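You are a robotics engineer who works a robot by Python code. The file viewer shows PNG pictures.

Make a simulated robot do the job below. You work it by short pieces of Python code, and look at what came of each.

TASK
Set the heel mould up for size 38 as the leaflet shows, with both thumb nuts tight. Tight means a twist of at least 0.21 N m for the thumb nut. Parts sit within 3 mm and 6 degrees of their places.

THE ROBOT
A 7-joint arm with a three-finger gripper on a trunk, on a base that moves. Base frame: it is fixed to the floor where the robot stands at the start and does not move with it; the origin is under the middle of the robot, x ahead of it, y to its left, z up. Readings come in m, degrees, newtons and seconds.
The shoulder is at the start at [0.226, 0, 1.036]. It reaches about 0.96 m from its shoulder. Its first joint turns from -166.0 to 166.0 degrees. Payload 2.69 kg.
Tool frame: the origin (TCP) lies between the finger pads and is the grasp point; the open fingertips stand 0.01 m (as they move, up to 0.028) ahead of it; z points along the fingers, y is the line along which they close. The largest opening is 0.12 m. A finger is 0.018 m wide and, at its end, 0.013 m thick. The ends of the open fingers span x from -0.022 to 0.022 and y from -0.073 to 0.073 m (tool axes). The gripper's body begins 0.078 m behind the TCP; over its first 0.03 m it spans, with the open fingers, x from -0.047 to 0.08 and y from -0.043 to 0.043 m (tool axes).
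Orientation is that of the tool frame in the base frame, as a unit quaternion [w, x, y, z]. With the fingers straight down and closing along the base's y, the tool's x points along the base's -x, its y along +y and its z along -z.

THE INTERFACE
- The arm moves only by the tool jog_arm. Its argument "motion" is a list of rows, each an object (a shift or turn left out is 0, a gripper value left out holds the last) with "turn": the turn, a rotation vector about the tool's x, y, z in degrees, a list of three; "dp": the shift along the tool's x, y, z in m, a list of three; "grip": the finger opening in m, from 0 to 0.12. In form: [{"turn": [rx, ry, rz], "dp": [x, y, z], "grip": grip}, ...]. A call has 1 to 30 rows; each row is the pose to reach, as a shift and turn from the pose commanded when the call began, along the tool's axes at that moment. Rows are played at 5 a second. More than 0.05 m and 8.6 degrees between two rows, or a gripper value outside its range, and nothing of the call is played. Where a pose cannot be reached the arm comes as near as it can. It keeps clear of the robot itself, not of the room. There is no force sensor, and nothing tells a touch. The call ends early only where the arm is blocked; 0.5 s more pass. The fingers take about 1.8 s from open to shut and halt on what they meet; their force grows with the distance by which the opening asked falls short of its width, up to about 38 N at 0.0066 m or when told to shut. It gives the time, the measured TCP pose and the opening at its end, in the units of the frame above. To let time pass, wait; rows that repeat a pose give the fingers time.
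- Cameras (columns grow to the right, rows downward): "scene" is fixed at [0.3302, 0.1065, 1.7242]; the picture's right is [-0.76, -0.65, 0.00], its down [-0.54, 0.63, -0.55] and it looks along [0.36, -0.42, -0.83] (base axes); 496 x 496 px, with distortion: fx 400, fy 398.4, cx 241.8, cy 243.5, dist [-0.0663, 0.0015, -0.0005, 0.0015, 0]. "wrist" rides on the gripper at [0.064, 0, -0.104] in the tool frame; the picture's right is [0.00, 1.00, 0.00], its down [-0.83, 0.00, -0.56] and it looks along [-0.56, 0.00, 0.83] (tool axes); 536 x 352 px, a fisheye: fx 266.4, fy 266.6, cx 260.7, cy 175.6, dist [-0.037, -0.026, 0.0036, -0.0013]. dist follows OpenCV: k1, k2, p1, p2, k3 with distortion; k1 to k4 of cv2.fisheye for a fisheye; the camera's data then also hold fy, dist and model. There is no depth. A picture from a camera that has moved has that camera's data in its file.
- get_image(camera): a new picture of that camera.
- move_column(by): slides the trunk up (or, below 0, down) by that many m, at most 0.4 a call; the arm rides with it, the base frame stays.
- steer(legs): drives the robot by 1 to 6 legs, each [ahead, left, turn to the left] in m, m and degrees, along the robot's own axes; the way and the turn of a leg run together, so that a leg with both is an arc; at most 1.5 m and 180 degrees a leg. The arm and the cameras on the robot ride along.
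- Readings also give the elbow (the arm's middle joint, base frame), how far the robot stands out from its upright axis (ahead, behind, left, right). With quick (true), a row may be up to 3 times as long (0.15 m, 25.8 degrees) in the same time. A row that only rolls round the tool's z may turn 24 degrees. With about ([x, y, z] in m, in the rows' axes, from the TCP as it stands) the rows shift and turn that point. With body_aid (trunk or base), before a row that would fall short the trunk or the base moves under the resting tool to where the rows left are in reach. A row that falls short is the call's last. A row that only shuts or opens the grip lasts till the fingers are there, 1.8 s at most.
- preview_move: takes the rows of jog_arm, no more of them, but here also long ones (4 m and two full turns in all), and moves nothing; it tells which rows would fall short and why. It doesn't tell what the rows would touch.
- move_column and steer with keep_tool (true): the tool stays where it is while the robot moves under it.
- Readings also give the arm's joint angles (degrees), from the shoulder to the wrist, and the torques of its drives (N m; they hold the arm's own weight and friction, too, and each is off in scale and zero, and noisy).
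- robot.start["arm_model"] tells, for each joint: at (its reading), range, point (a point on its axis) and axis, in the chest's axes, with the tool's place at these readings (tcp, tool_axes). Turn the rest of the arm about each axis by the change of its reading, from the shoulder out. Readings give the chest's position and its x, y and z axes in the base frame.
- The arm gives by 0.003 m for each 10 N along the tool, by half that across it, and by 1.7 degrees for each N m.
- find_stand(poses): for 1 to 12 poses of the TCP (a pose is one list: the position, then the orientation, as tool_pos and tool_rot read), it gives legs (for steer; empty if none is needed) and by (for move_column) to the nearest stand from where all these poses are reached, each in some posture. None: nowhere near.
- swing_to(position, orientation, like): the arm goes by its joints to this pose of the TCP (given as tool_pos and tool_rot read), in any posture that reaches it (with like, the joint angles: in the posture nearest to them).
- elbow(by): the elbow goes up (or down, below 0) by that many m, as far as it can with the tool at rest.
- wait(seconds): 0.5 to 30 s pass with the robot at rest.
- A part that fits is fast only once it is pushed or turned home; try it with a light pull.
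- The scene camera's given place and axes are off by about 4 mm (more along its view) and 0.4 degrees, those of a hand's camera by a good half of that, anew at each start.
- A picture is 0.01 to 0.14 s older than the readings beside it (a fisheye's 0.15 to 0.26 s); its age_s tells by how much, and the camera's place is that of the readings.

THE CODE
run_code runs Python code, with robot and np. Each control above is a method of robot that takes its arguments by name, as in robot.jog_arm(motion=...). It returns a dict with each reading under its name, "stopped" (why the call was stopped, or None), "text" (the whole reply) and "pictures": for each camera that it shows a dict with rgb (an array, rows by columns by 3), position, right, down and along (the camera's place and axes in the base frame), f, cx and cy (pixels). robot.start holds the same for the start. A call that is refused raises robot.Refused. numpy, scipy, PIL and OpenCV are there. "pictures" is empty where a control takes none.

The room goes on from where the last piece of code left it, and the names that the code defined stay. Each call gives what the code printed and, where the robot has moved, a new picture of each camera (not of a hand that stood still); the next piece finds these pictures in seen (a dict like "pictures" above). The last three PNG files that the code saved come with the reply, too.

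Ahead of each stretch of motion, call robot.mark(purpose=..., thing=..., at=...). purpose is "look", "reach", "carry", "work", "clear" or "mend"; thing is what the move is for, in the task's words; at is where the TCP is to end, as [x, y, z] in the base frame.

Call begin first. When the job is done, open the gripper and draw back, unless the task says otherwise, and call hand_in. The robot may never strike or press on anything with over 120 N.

Request:
begin()

```text
The code runs in /workdir/runs/start0.
time: 0.0
tool_pos: [0.323, -0.4204, 1.108]
tool_rot: [0.0, -0.001, 1.0, 0.0]
width: 0.1203
joint angles: [24.1, 110.0, 59.8, 97.2, 63.8, 115.2, 47.2]
joint torques: [-1.49, 16.05, -8.18, -2.53, 0.08, 0.27, 0.08]
elbow: [0.5161, -0.1616, 1.176]
trunk travel left (down, up): [-0.613, 0.0]
robot x, y, heading: [-0.0032, -0.0048, 0.1]
stands out: [0.586, 0.306, 0.306, 0.501]
chest position: [0.1265, -0.0008, 1.0355]
chest axes: [[1.0, 0.0, 0.0], [0.0, 1.0, 0.0], [0.0, 0.0, 1.0]]
at 0 s; pictures: scene, wrist
```

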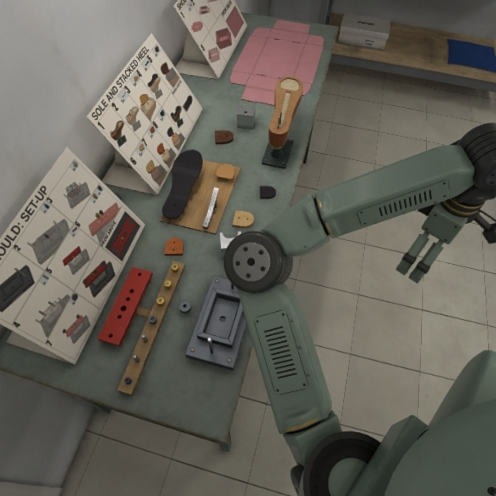

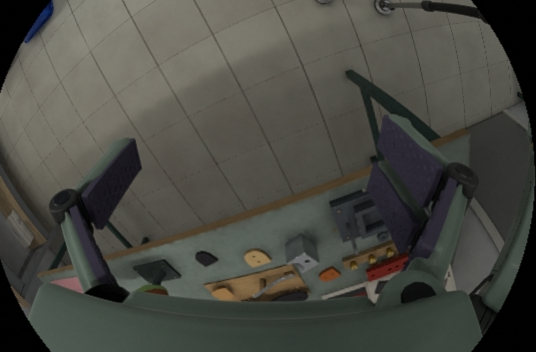

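```python
import numpy as np, cv2
from PIL import Image
print(robot.start.keys())
for k,v in robot.start.items():
    if k not in('pictures','text'): print(k,v)
for c,p in robot.start['pictures'].items():
    print(c,{k:v for k,v in p.items() if k!='rgb'})
s=robot.start['pictures']['scene']['rgb']
def crop(img,x0,y0,x1,y1,sc,name):
    im=Image.fromarray(img[y0:y1,x0:x1]).resize((int((x1-x0)*sc),int((y1-y0)*sc)),Image.BICUBIC); im.save(name)
crop(s,0,140,160,380,5,'a.png')
crop(s,80,220,280,410,5,'b.png')
crop(s,0,0,496,496,2,'c.png')
```

```text
dict_keys(['stopped', 'text', 'time', 'tool_pos', 'tool_rot', 'width', 'joint angles', 'joint torques', 'elbow', 'trunk travel left (down, up)', 'robot x, y, heading', 'stands out', 'chest position', 'chest axes', 'pictures', 'arm_model'])
stopped None
time 0.0
tool_pos [0.323, -0.4204, 1.108]
tool_rot [0.0, -0.001, 1.0, 0.0]
width 0.1203
joint angles [24.1, 110.0, 59.8, 97.2, 63.8, 115.2, 47.2]
joint torques [-1.49, 16.05, -8.18, -2.53, 0.08, 0.27, 0.08]
elbow [0.5161, -0.1616, 1.176]
trunk travel left (down, up) [-0.613, 0.0]
robot x, y, heading [-0.0032, -0.0048, 0.1]
stands out [0.586, 0.306, 0.306, 0.501]
chest position [0.1265, -0.0008, 1.0355]
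chest axes [[1.0, 0.0, 0.0], [0.0, 1.0, 0.0], [0.0, 0.0, 1.0]]
arm_model {'at': [24.06, 110.04, 59.8, 97.18, 63.76, 115.16, 47.25], 'range': [[-164.0, 164.0], [-66.0, 124.0], [-147.0, 147.0], [2.0, 147.0], [-164.0, 164.0], [-115.0, 115.0], [-172.0, 172.0]], 'point': [[0.1, 0.0, 0.1], [0.1, 0.0, 0.0], [0.1927, -0.0414, 0.037], [0.3909, -0.1632, 0.14], [0.348, -0.2565, 0.2032], [0.198, -0.4194, 0.3075], [0.1979, -0.4194, 0.2375]], 'axis': [[0.0, 0.0, -1.0], [-0.4076, -0.9131, 0.0], [0.8579, -0.383, 0.3426], [0.0653, -0.5801, -0.8119], [-0.6129, -0.6654, 0.4261], [0.7352, -0.6779, -0.001], [-0.0014, 0.0, -1.0]], 'slides': [False, False, False, False, False, False, False], 'tcp': [0.1976, -0.4194, 0.0721], 'tool_axes': [[-1.0, -0.0013, 0.0014], [-0.0013, 1.0, 0.0], [-0.0014, 0.0, -1.0]]}
scene {'position': array([0.3302, 0.1065, 1.7242]), 'right': array([-0.7605, -0.6493,  0.    ]), 'down': array([-0.5417,  0.6345, -0.5514]), 'along': array([ 0.358 , -0.4193, -0.8343]), 'f': 400.0, 'cx': 241.8, 'cy': 243.5, 'fy': 398.4, 'dist': array([-0.0663,  0.0015, -0.0005,  0.0015,  0.    ]), 'model': 'radial', 'age_s': 0.1}
wrist {'position': array([ 0.2606, -0.42  ,  1.2136]), 'right': array([-0.0048,  1.    , -0.    ]), 'down': array([0.8318, 0.004 , 0.555 ]), 'along': array([ 0.555 ,  0.0026, -0.8318]), 'f': 266.4, 'cx': 260.7, 'cy': 175.6, 'fy': 266.6, 'dist': array([-0.037 , -0.026 ,  0.0036, -0.0013]), 'model': 'fisheye', 'age_s': 0.202}
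at 0 s; pictures: a.png, b.png, c.png
```

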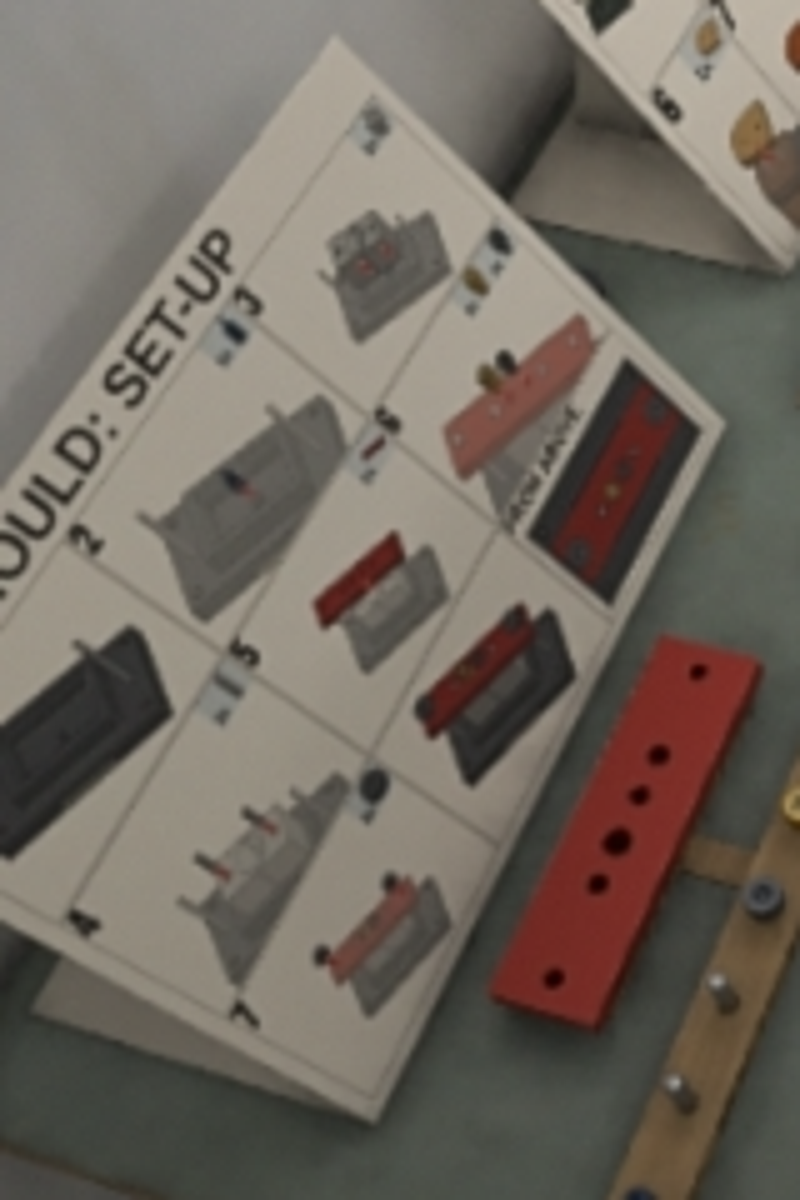

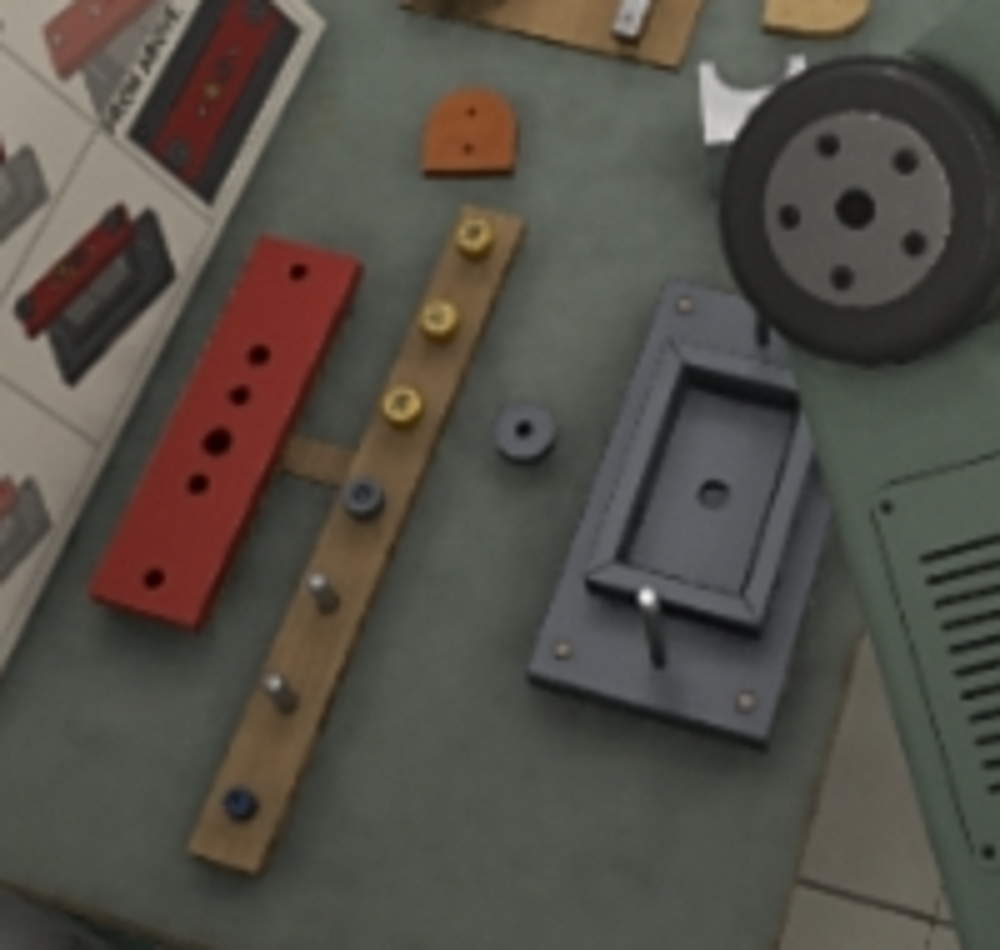

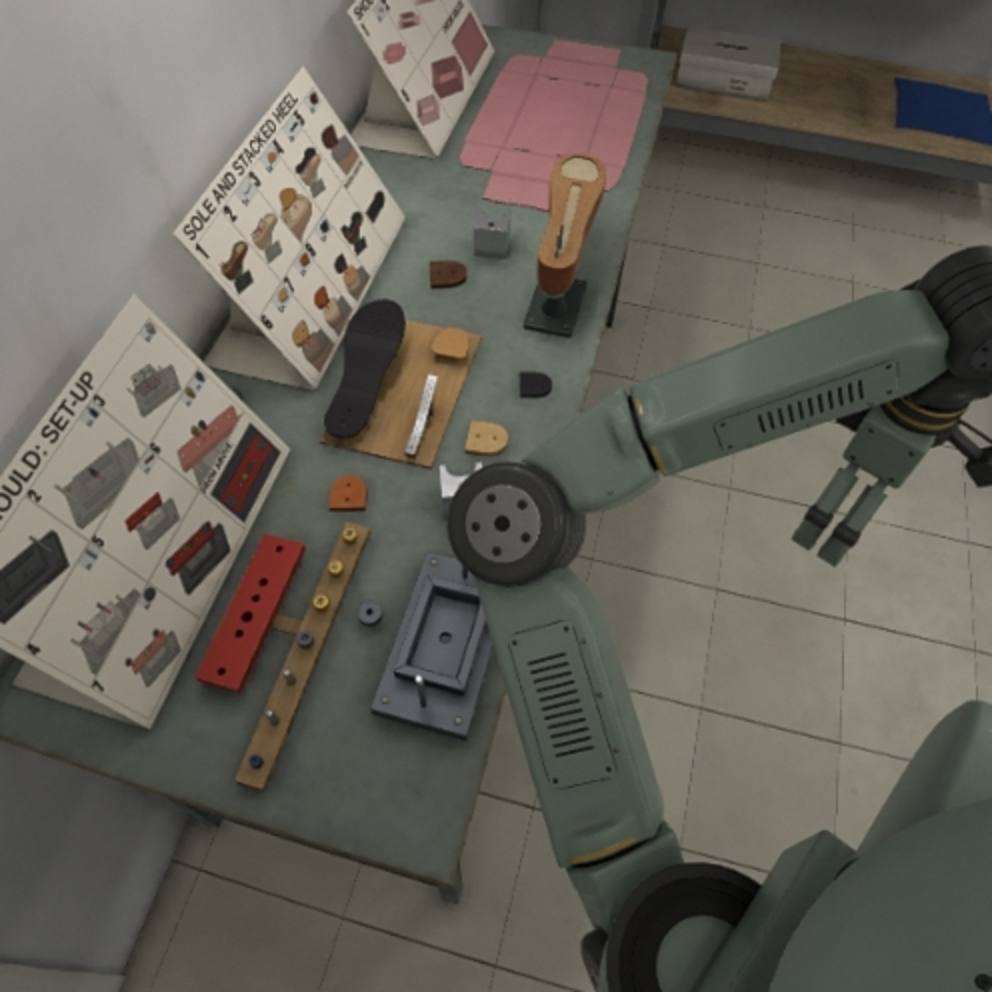

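```python
from scipy.spatial.transform import Rotation as Rot
def K(p): return np.array([[p['f'],0,p['cx']],[0,p['fy'],p['cy']],[0,0,1.]])
def Rc(p):
    M=np.array([p['right'],p['down'],p['along']],float).T
    u,s,vt=np.linalg.svd(M); return u@vt
def ray(p,uv):
    uv=np.array(uv,float).reshape(-1,1,2)
    if p['model']=='fisheye': n=cv2.fisheye.undistortPoints(uv,K(p),np.array(p['dist'],float).reshape(4,1))
    else: n=cv2.undistortPointsIter(uv,K(p),np.array(p['dist'],float),None,None,(3,100,1e-9))
    n=n.reshape(-1,2); d=np.c_[n,np.ones(len(n))]@Rc(p).T
    d/=np.linalg.norm(d,axis=1)[:,None]
    return d if len(d)>1 else d[0]
def proj(p,X):
    X=np.array(X,float).reshape(-1,3); c=(X-p['position'])@Rc(p)
    if p['model']=='fisheye':
        r=np.hypot(c[:,0],c[:,1]); th=np.arctan2(r,c[:,2]); k=p['dist']
        td=th*(1+k[0]*th**2+k[1]*th**4+k[2]*th**6+k[3]*th**8); r=np.maximum(r,1e-12)
        uv=np.c_[p['f']*td*c[:,0]/r+p['cx'],p['fy']*td*c[:,1]/r+p['cy']]
    else:
        uv=cv2.projectPoints(c.reshape(-1,1,3),np.zeros(3),np.zeros(3),K(p),np.array(p['dist'],float))[0].reshape(-1,2)
    return uv if len(uv)>1 else uv[0]
def onz(p,uv,z):
    d=np.atleast_2d(ray(p,uv)); t=(z-p['position'][2])/d[:,2]; X=p['position']+d*t[:,None]
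    return X if len(X)>1 else X[0]
def tri(obs):
    A=np.zeros((3,3));b=np.zeros(3)
    for p,uv in obs:
        d=ray(p,uv);M=np.eye(3)-np.outer(d,d);A+=M;b+=M@p['position']
    X=np.linalg.solve(A,b)
    return X,[np.round(proj(p,X)-np.array(uv),1) for p,uv in obs]
from PIL import ImageDraw
def crop(img,x0,y0,x1,y1,sc,name,grid=0,pts=None,gain=1.0):
    if isinstance(img,dict): img=img['rgb']
    a=np.clip(img[y0:y1,x0:x1].astype(float)*gain,0,255).astype(np.uint8)
    im=Image.fromarray(a).resize((int((x1-x0)*sc),int((y1-y0)*sc)),Image.BICUBIC)
    d=ImageDraw.Draw(im)
    if grid:
        for x in range((x0//grid+1)*grid,x1,grid):
            X=(x-x0+.5)*sc; d.line([(X,0),(X,8)],fill=(255,255,0)); d.text((X+2,8),str(x),fill=(255,255,0))
        for y in range((y0//grid+1)*grid,y1,grid):
            Y=(y-y0+.5)*sc; d.line([(0,Y),(8,Y)],fill=(255,255,0)); d.text((10,Y-5),str(y),fill=(255,255,0))
    if pts is not None:
        for u,v in np.atleast_2d(pts):
            X=(u-x0+.5)*sc;Y=(v-y0+.5)*sc; d.ellipse([X-2,Y-2,X+2,Y+2],outline=(0,255,0))
    im.save(name)
np.set_printoptions(precision=4,suppress=True,linewidth=150)
S0=robot.start['pictures']['scene'];W0=robot.start['pictures']['wrist']
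crop(W0,230,180,460,310,5,'a.png',grid=10,gain=1.5)
crop(S0,150,190,280,300,8,'b.png',grid=10,gain=1.3)
```

```text
at 0 s; pictures: a.png, b.png
```

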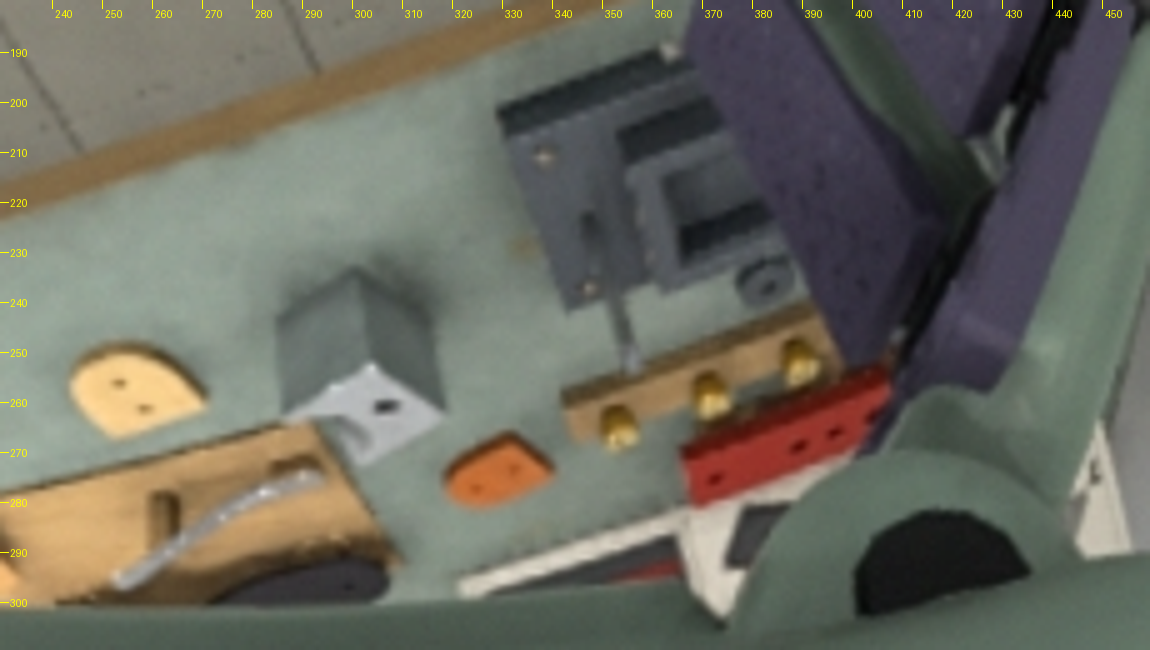

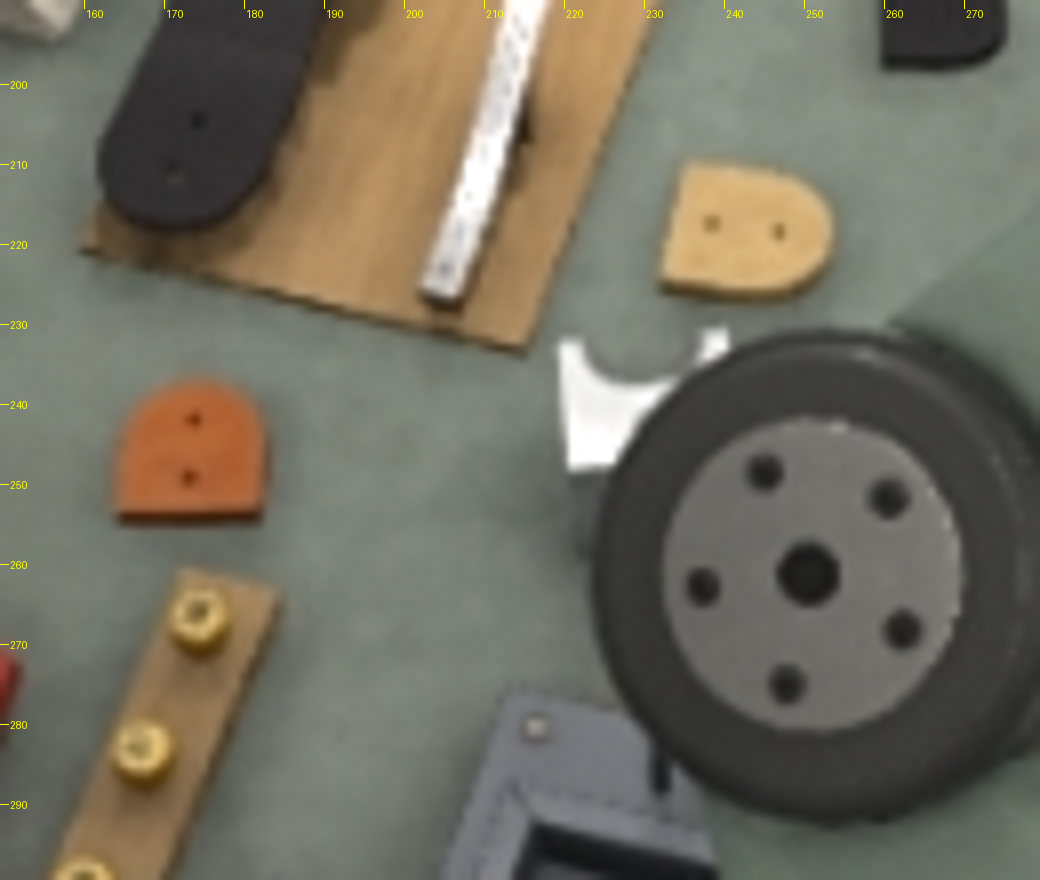

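```python
for n,a,b in [('lift h1',(238.4,217.3),(258.6,261.2)),('lift h2',(246.9,218.3),(253.4,256.2)),('or1',(173.8,241.8),(324.7,277.2)),('or2',(173,249.2),(332.4,273.2)),('screw',(216.5,280.3),(347.5,237.2)),('brass1',(174.3,266.2),(353.6,266.5)),('redhole',(139.2,274),(372.6,275)),('nut',(184.4,305.5),(382.5,236.8))]:
    print(n,*tri([(S0,a),(W0,b)]))
```

```text
lift h1 [ 0.7947 -0.4224  0.7986] [array([ 0. , -0.2]), array([ 0.1, -0.2])]
lift h2 [ 0.7731 -0.435   0.7996] [array([ 0. , -0.2]), array([ 0.1, -0.2])]
or1 [ 0.8737 -0.2389  0.8019] [array([-0. , -0.1]), array([ 0.1, -0.1])]
or2 [ 0.8575 -0.2201  0.8014] [array([0. , 0.1]), array([-0.1,  0.1])]
screw [ 0.6943 -0.2203  0.8168] [array([0.1, 0.4]), array([-0.2,  0.4])]
brass1 [ 0.8038 -0.1771  0.8232] [array([0. , 0.3]), array([-0.2,  0.3])]
redhole [ 0.8573 -0.102   0.8219] [array([0. , 0.1]), array([-0.1,  0.1])]
nut [ 0.711  -0.1188  0.808 ] [array([0. , 0.2]), array([-0.1,  0.2])]
at 0 s; pictures: none, as the robot has not moved
```

```python
def ortho(p,x0,x1,y0,y1,z,res,name,gain=1.2,grid=0.05):
    # picture: up = +x, right = -y
    xs=np.arange(x1,x0,-res);ys=np.arange(y1,y0,-res)
    YY,XX=np.meshgrid(ys,xs);P=np.c_[XX.ravel(),YY.ravel(),np.full(XX.size,z)]
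    uv=proj(p,P).reshape(len(xs),len(ys),2).astype(np.float32)
    im=cv2.remap(p['rgb'],uv[...,0],uv[...,1],cv2.INTER_CUBIC)
    im=Image.fromarray(np.clip(im*gain,0,255).astype(np.uint8));d=ImageDraw.Draw(im)
    for x in np.arange(np.ceil(x0/grid)*grid,x1,grid):
        Y=(x1-x)/res;d.line([(0,Y),(10,Y)],fill=(255,255,0));d.text((12,Y-5),'%.2f'%x,fill=(255,255,0))
    for y in np.arange(np.ceil(y0/grid)*grid,y1,grid):
        X=(y1-y)/res;d.line([(X,0),(X,10)],fill=(255,255,0));d.text((X-10,12),'%.2f'%y,fill=(255,255,0))
    im.save(name)
ortho(S0,0.45,1.25,-0.95,0.3,0.795,0.001,'a.png')
print(onz(S0,[(74.5,364.5),(145,225)],0.792))
src=np.float32([(67,147),(145,225),(74.5,364.5),(-32,310)])
H=cv2.getPerspectiveTransform(np.float32([(1200,0),(1200,900),(0,900),(0,0)]),src)
im=cv2.warpPerspective(S0['rgb'],H,(1200,900),flags=cv2.INTER_CUBIC|cv2.WARP_INVERSE_MAP)
Image.fromarray(np.clip(im*1.3,0,255).astype(np.uint8)).save('b.png')
```

```text
[[ 0.8077  0.1573  0.792 ]
 [ 0.9854 -0.2289  0.792 ]]
at 0 s; pictures: a.png, b.png
```

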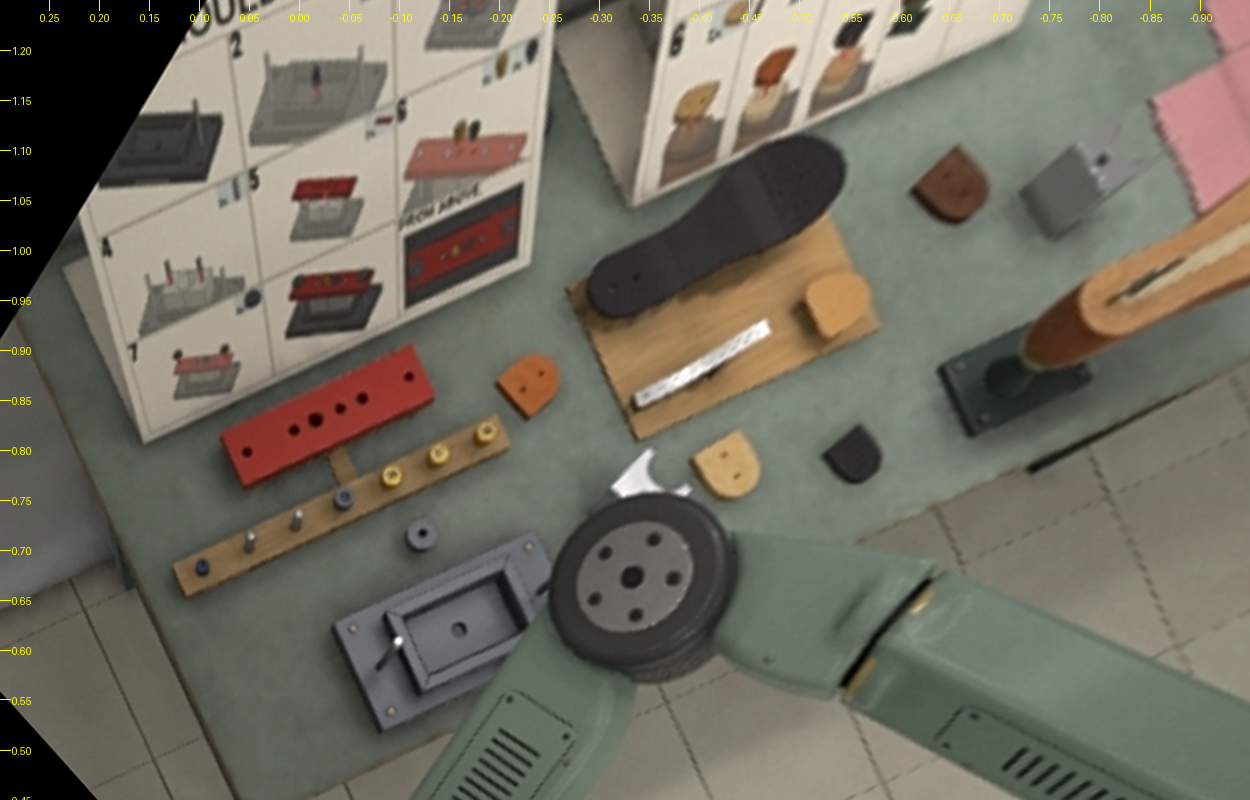

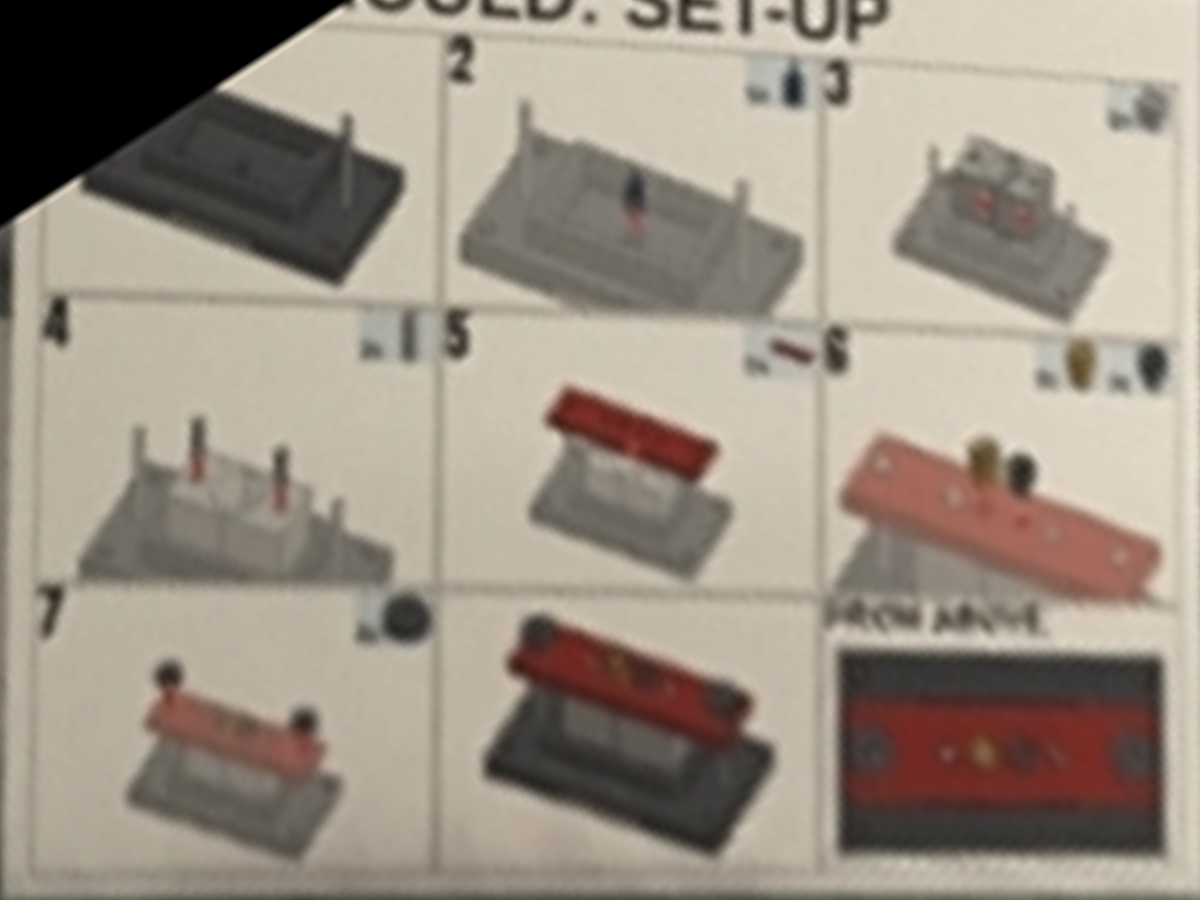

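```python
S=robot.get_image(camera='scene')['pictures']['scene']
acc=[robot.get_image(camera='scene')['pictures']['scene']['rgb'].astype(float) for i in range(6)]
Sm=dict(S);Sm['rgb']=np.mean(acc,0).astype(np.uint8)
crop(Sm,160,0,340,200,6,'a.png',grid=10,gain=1.3)
crop(Sm,320,0,496,120,6,'b.png',grid=10,gain=1.5)
crop(W0,0,100,260,310,4.5,'c.png',grid=10,gain=1.5)
```

```text
at 0 s; pictures: a.png, b.png, c.png
```

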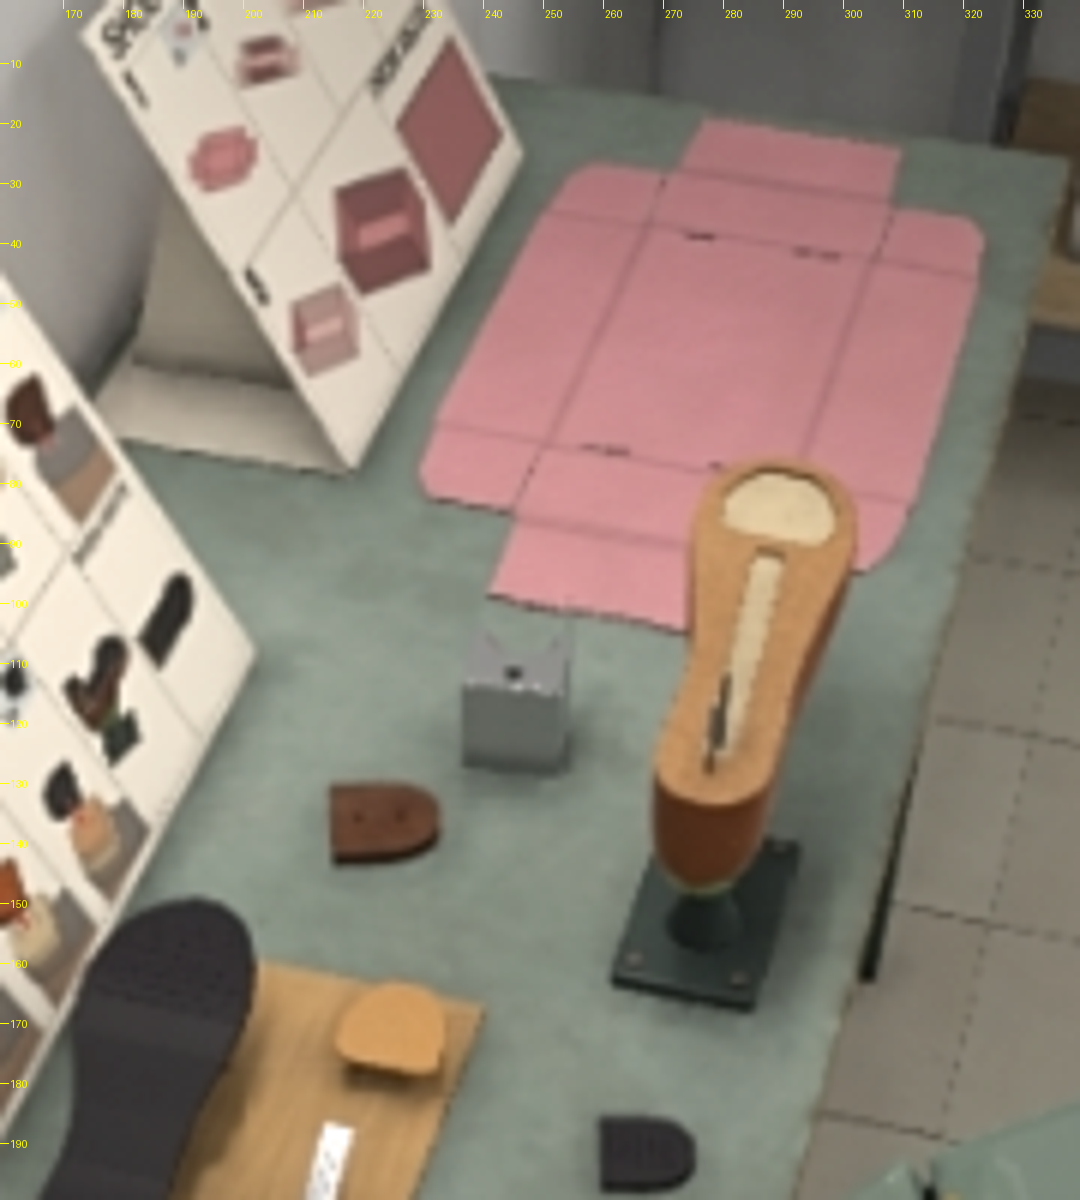

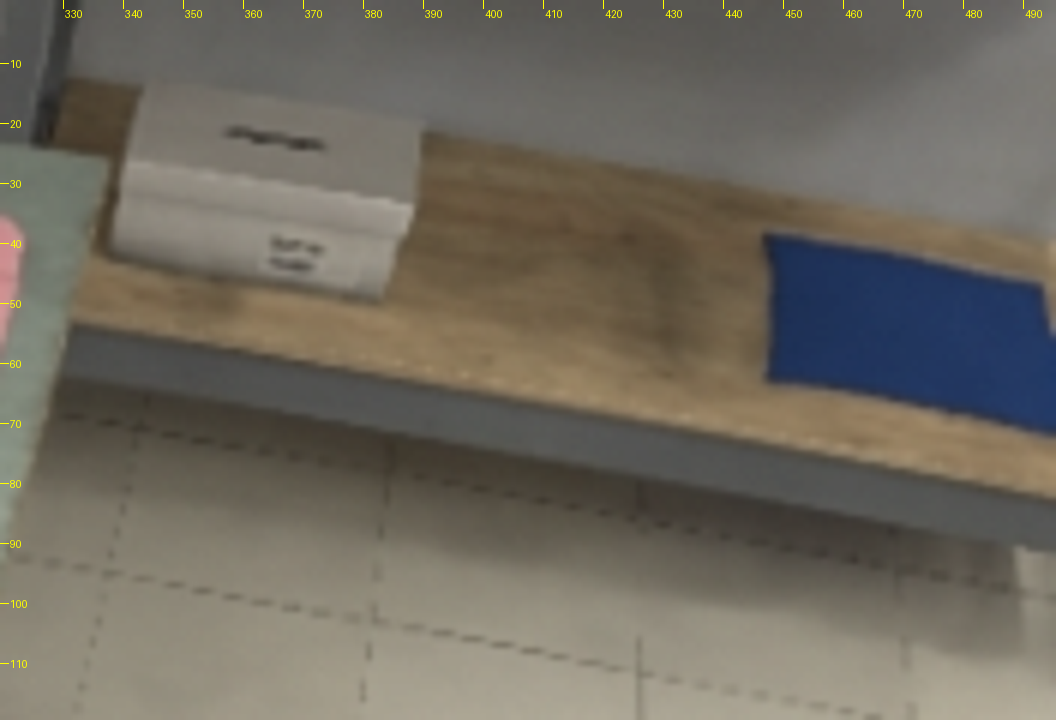

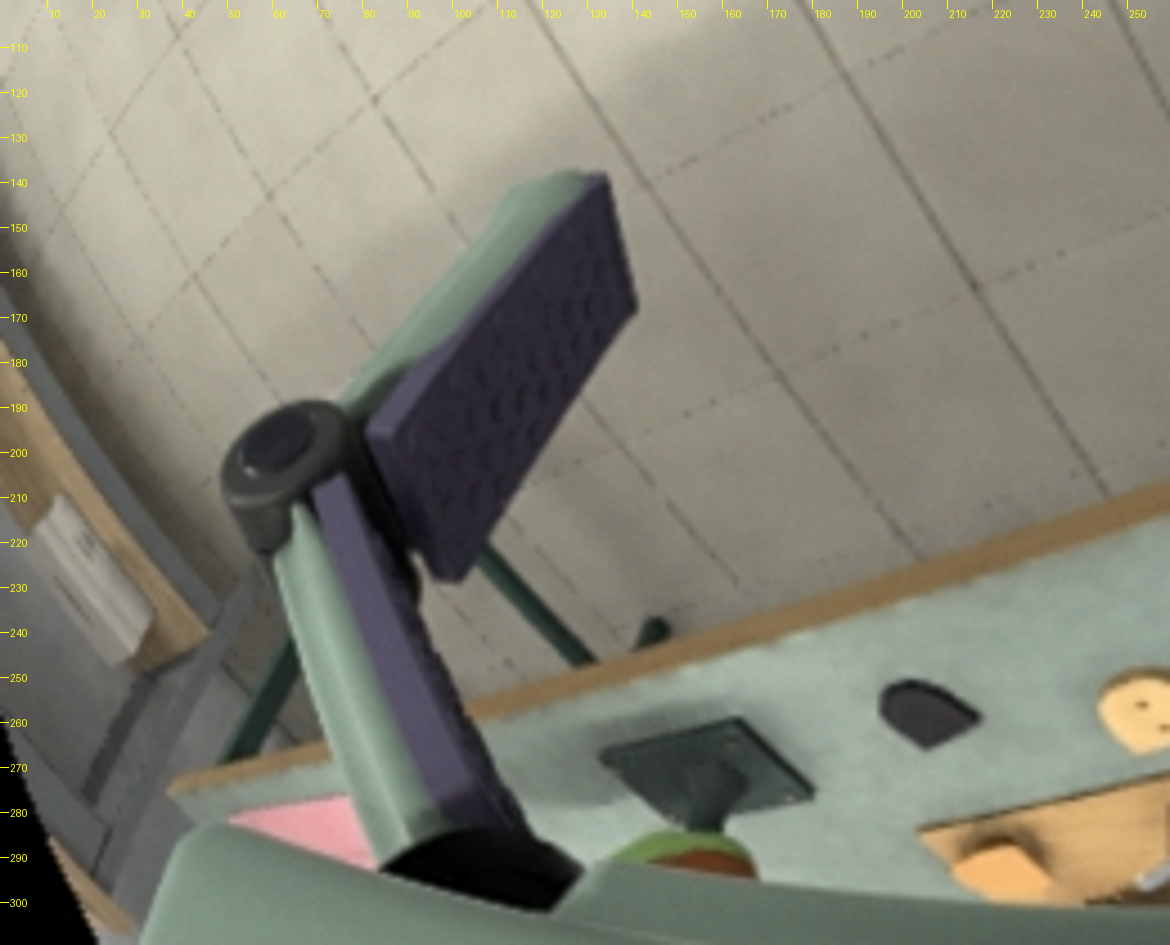

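```python
from scipy.spatial.transform import Slerp
R0=np.diag([-1.,1,-1])
def Rz(a): return Rot.from_euler('z',a,degrees=True).as_matrix()
def RD(yaw,tilt=0,roll=0):
    # tilt>0: fingers lean toward the tool's -x (away from camera side)
    return Rz(yaw)@R0@Rot.from_euler('y',-tilt,degrees=True).as_matrix()@Rot.from_euler('x',roll,degrees=True).as_matrix()
def q2R(q): return Rot.from_quat([q[1],q[2],q[3],q[0]]).as_matrix()
def R2q(R):
    q=Rot.from_matrix(R).as_quat(); return [float(q[3]),float(q[0]),float(q[1]),float(q[2])]
ST={'r':robot.start,'cp':np.array(robot.start['tool_pos']),'cR':q2R(robot.start['tool_rot']),'g':0.12}
def yawof(R): return np.degrees(np.arctan2(-R[0,1],R[1,1]))
def rep(r):
    ST['r']=r;R=q2R(r['tool_rot'])
    print('t',r['time'],'pos',r['tool_pos'],'yaw %.2f'%yawof(R),'z',R[:,2].round(4),'w',r['width'],'stopped',r['stopped'])
    print('  meas-cmd mm',((np.array(r['tool_pos'])-ST['cp'])*1000).round(1),'rot',np.degrees(Rot.from_matrix(ST['cR'].T@R).as_rotvec()).round(2),'q',r['joint angles'],'tq',r['joint torques'],'elbow',r['elbow'])
def plan(wps,v=0.04,w=7.5,blend=0.04,vend=None,acc=0.015):
    # wps: list of (pos,R,grip[,vmax]); returns list of (pos,R,grip) rows; rounded corners, eased ends
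    P=[ST['cp']]+[np.array(x[0],float) for x in wps];Rs=[ST['cR']]+[x[1] for x in wps]
    G=[ST['g']]
    for x in wps: G.append(G[-1] if x[2] is None else x[2])
    V=[x[3] if len(x)>3 else v for x in wps]
    n=len(P)-1;s=np.linspace(0,n,n*400+1);i=np.minimum(s.astype(int),n-1);f=s-i
    P=np.array(P);X=P[i]+(P[i+1]-P[i])*f[:,None];L=np.linalg.norm(np.diff(P,axis=0),axis=1)
    for k in range(1,n):
        if L[k-1]<1e-4 or L[k]<1e-4: continue
        b=min(blend,L[k-1]*.45,L[k]*.45);fa=b/L[k-1];fb=b/L[k]
        A=P[k]+(P[k-1]-P[k])*fa;B=P[k]+(P[k+1]-P[k])*fb
        m=(s>=k-fa)&(s<=k+fb);t=np.where(s[m]<k,.5*(s[m]-k+fa)/fa,.5+.5*(s[m]-k)/fb)[:,None]
        X[m]=(1-t)**2*A+2*t*(1-t)*P[k]+t**2*B
    sl=Slerp(np.arange(n+1),Rot.from_matrix(np.array(Rs)));RR=sl(s)
    da=np.degrees((RR[:-1].inv()*RR[1:]).magnitude());dx=np.linalg.norm(np.diff(X,axis=0),axis=1)
    dl=np.maximum(np.maximum(dx,da*0.04/7.5),1e-7)
    vm=np.minimum(np.array(V)[i[:-1]]*dl/np.maximum(dx,1e-9),w*dl/np.maximum(da,1e-9));vm=np.minimum(vm,0.2)
    vv=vm.copy();vv[0]=min(vv[0],acc*.7);vv[-1]=min(vv[-1],acc*.5)
    for k in range(1,len(vv)): vv[k]=min(vv[k],np.sqrt(vv[k-1]**2+2*acc*dl[k]))
    for k in range(len(vv)-2,-1,-1): vv[k]=min(vv[k],np.sqrt(vv[k+1]**2+2*acc*dl[k]))
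    T=np.r_[0,np.cumsum(dl/vv)];N=max(1,int(np.ceil(T[-1])));ss=np.interp(np.arange(1,N+1)*T[-1]/N,T,s);ss[-1]=n
    return [(np.array([np.interp(a,s,X[:,j]) for j in range(3)]),sl(a).as_matrix(),float(np.interp(a,np.arange(n+1),G))) for a in ss]
def rel(rows):
    return [{'dp':(ST['cR'].T@(p-ST['cp'])).tolist(),'turn':np.degrees(Rot.from_matrix(ST['cR'].T@R).as_rotvec()).tolist(),'grip':g} for p,R,g in rows]
def play(rows,quiet=False,**kw):
    for k in range(0,len(rows),30):
        ch=rows[k:k+30];r=robot.jog_arm(motion=rel(ch),**kw)
        ST['cp'],ST['cR'],ST['g']=ch[-1][0].copy(),ch[-1][1].copy(),ch[-1][2]
        if r['stopped']:
            print(r['text']);break
    if quiet: ST['r']=r
    else: rep(r)
    return r
def go(wps,quiet=False,**kw): return play(plan(wps,**kw),quiet=quiet)
def prev(wps,**kw):
    rows=plan(wps,**kw);print(len(rows),'rows')
    if len(rows)>30: rows=[rows[int(k)] for k in np.linspace(0,len(rows)-1,30)]
    print(robot.preview_move(motion=rel(rows))['text'])
def grip(g):
    return play([(ST['cp'],ST['cR'],g)])
PIC={}
def snap(name,cam='wrist',n=4):
    rs=[robot.get_image(camera=cam) for i in range(n)]
    p=dict(rs[-1]['pictures'][cam]);p['rgb']=np.mean([r['pictures'][cam]['rgb'] for r in rs],0).round().astype(np.uint8)
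    r=rs[-1] if 'tool_pos' in rs[-1] else ST['r']
    p['tp']=np.array(r['tool_pos']);p['tR']=q2R(r['tool_rot']);p['w']=r['width'];PIC[name]=p;return p
W0=dict(W0);W0['tp']=ST['cp'].copy();W0['tR']=ST['cR'].copy();PIC['W0']=W0;PIC['S0']=Sm
print(onz(Sm,[(187,355.5),(233,367.5),(214,276)],0.815))
print(onz(Sm,[(128,380.5),(174.3,266.2)],0.82))
print(onz(Sm,[(222.6,318.5)],0.81))
prev([((0.53,-0.17,1.02),RD(24.7),0.12),((0.66,0.08,0.93),RD(24.7),0.05),((0.665,0.09,0.83),RD(24.7),0.05)])
print(robot.get_image(camera='wrist').keys())
```

```text
[[ 0.6145 -0.0311  0.815 ]
 [ 0.5154 -0.0794  0.815 ]
 [ 0.7094 -0.2268  0.815 ]]
[[ 0.6725  0.0976  0.82  ]
 [ 0.8062 -0.1788  0.82  ]]
[ 0.6151 -0.1548  0.81  ]
20 rows
every row is in reach
dict_keys(['stopped', 'text', 'taken', 'pictures'])
at 0 s; pictures: scene, wrist
```

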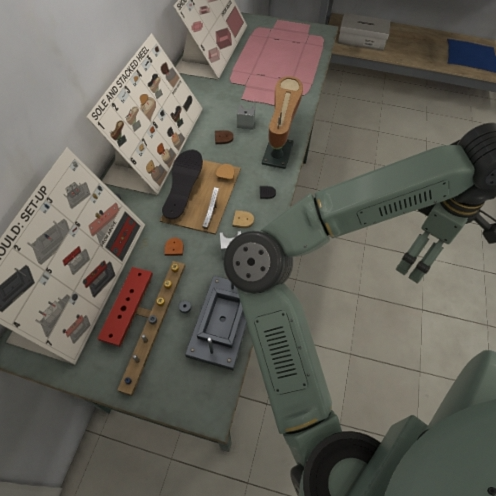

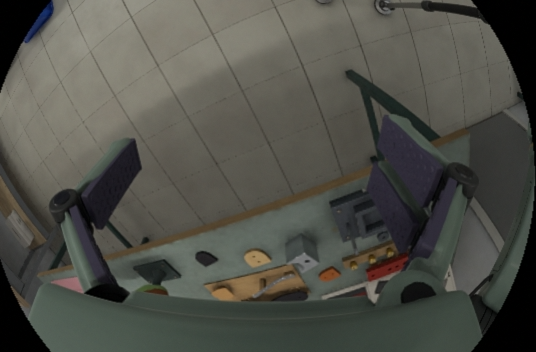

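```python
TH=25.9
robot.mark(purpose='reach',thing='core pin',at=[0.672,0.097,0.825])
r=go([((0.585,-0.165,0.985),RD(TH),0.12)])
p=snap('A1');s=snap('S1','scene')
def show(p,name,sc=2,gain=1.3):
    Image.fromarray(np.clip(p['rgb'][::-1,::-1]*gain,0,255).astype(np.uint8)).resize((int(536*sc),int(352*sc)),Image.BICUBIC).save(name)
crop(p,0,0,536,352,2.4,'a.png',grid=20,gain=1.3)
crop(s,0,0,496,496,2,'b.png',grid=20)
```

```text
t 2.9 pos [0.5856, -0.164, 0.9851] yaw 26.01 z [-0.0063  0.0006 -1.    ] w 0.1203 stopped None
  meas-cmd mm [0.6 1.  0.1] rot [-0.19  0.31 -0.12] q [-37.6, 105.8, 70.0, 116.8, 66.2, 99.8, 69.9] tq [-1.0, 14.19, -8.09, -2.55, 0.09, 0.13, 0.19] elbow [0.5188, 0.1814, 1.1446]
at 3 s; pictures: scene, wrist, a.png, b.png
```

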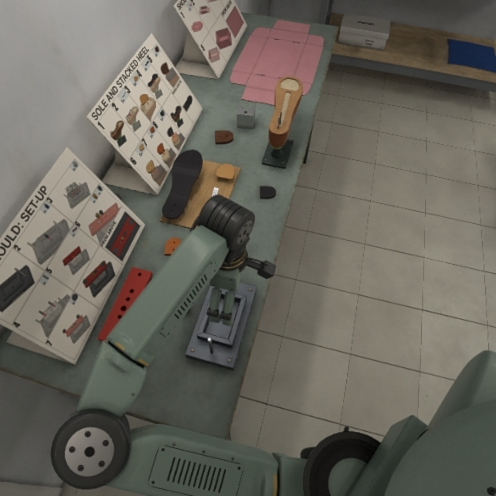

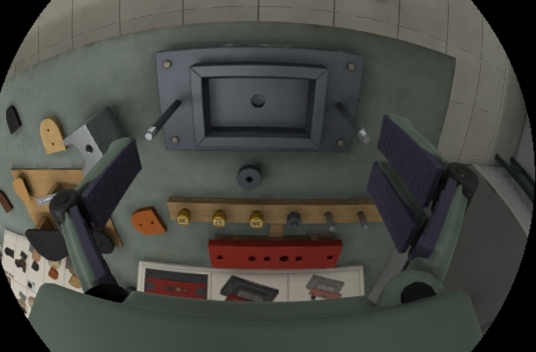

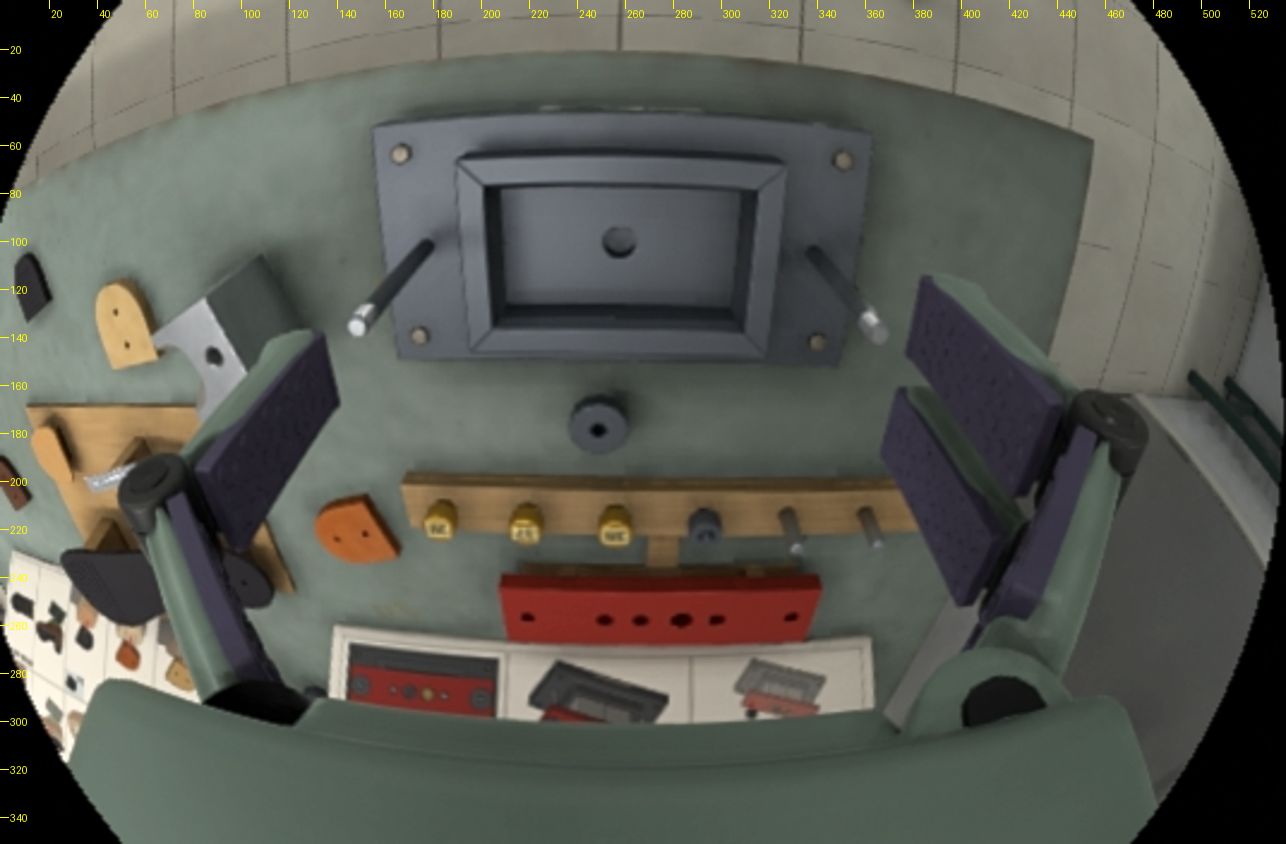

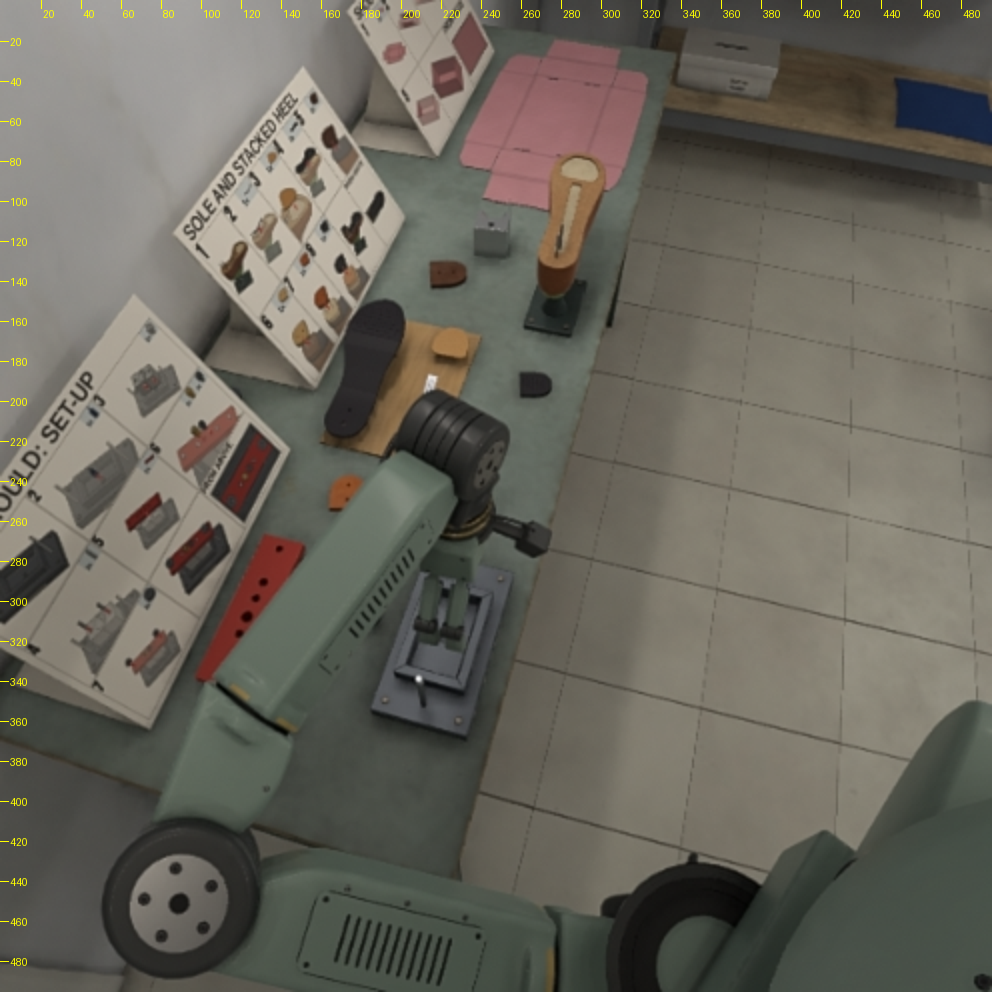

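```python
p=snap('A1',n=12)
crop(p,165,195,385,275,5.5,'a.png',grid=10,gain=1.4)
crop(p,90,240,230,310,8,'b.png',grid=10,gain=1.4)
crop(Sm,95,170,165,240,12,'c.png',grid=10,gain=1.6)
print(tri([(p,(131,289)),(Sm,(119,197))]))
```

```text
(array([ 1.1133, -0.2412,  0.8063]), [array([-0.6,  0.1]), array([-0.2,  0.5])])
at 3 s; pictures: a.png, b.png, c.png
```

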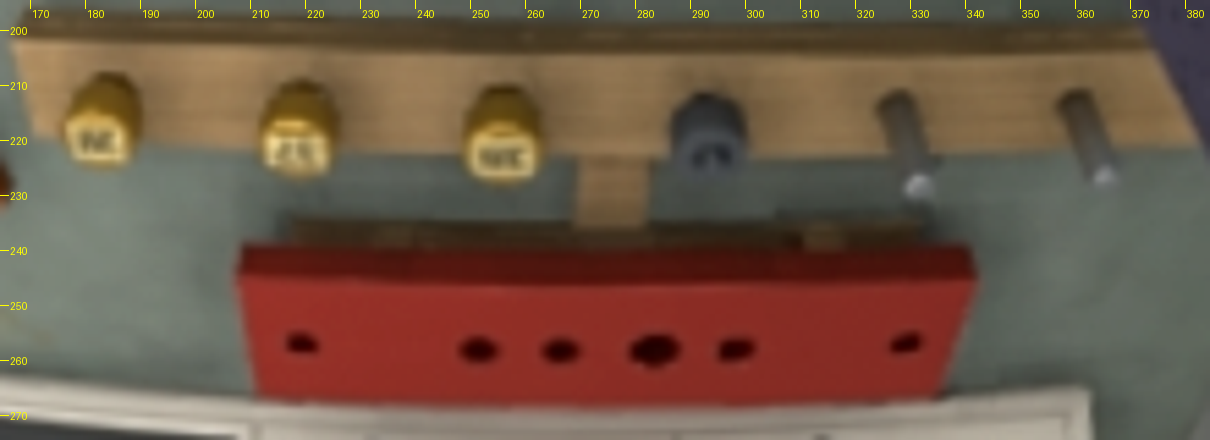

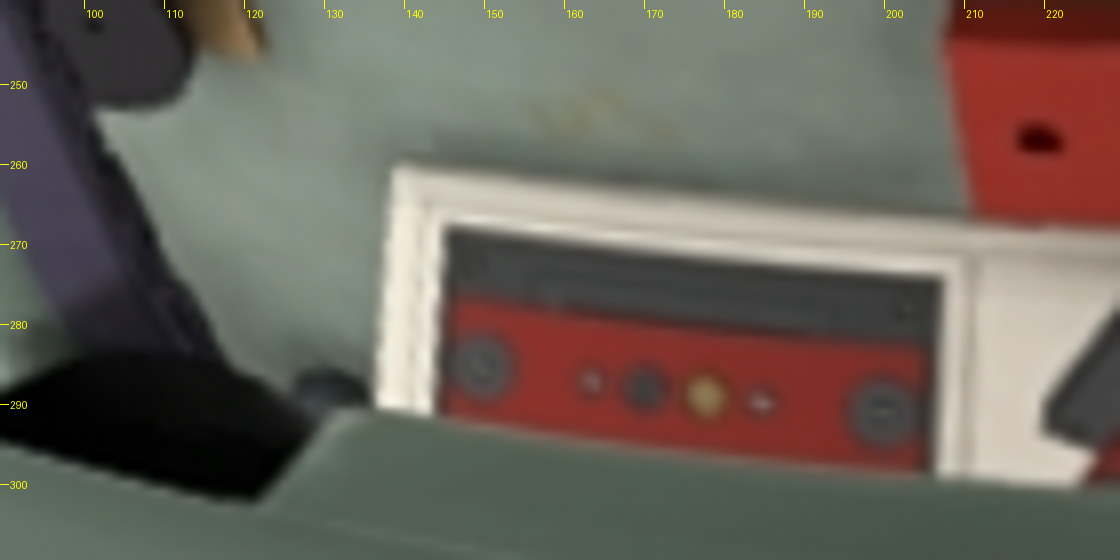

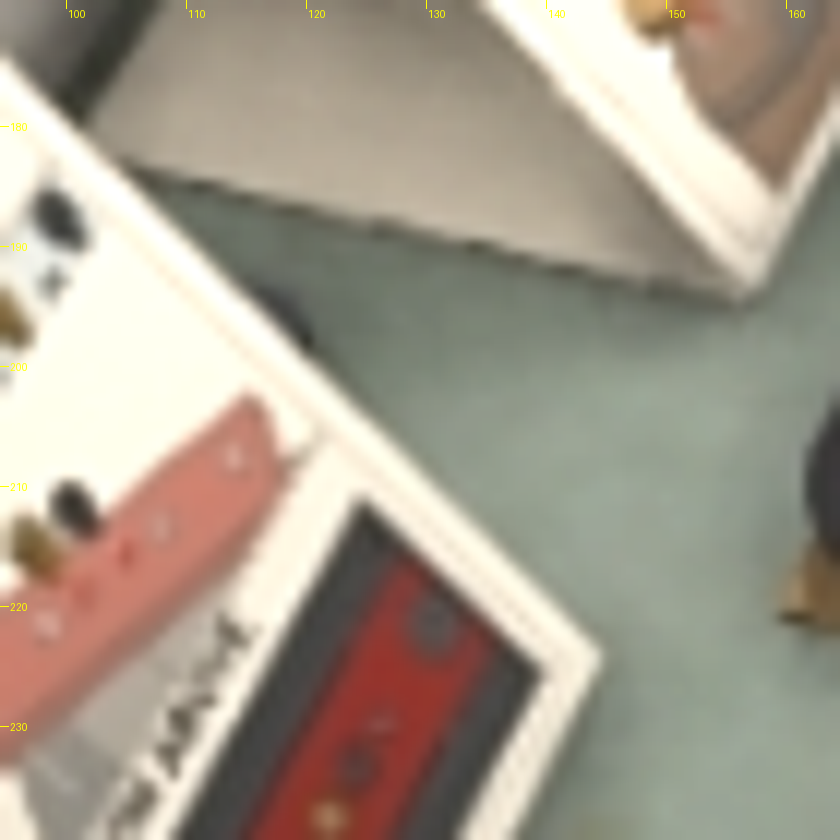

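```python
c_,s_=np.cos(np.radians(TH)),np.sin(np.radians(TH))
TM=np.array([[c_,-s_,0],[s_,c_,0],[0,0,1]])
def T(X): return np.array(X)@TM      # base -> table (u,v,z)
def B(u,v=None,z=None):
    if v is None: return np.array(u)@TM.T
    return TM@np.array([u,v,z])
crop(p,140,35,380,195,5,'a.png',grid=10,gain=1.6)
crop(Sm,175,270,260,375,10,'b.png',grid=10,gain=1.5)
crop(Sm,95,255,195,400,8,'c.png',grid=10,gain=1.5)
```

```text
at 3 s; pictures: a.png, b.png, c.png
```

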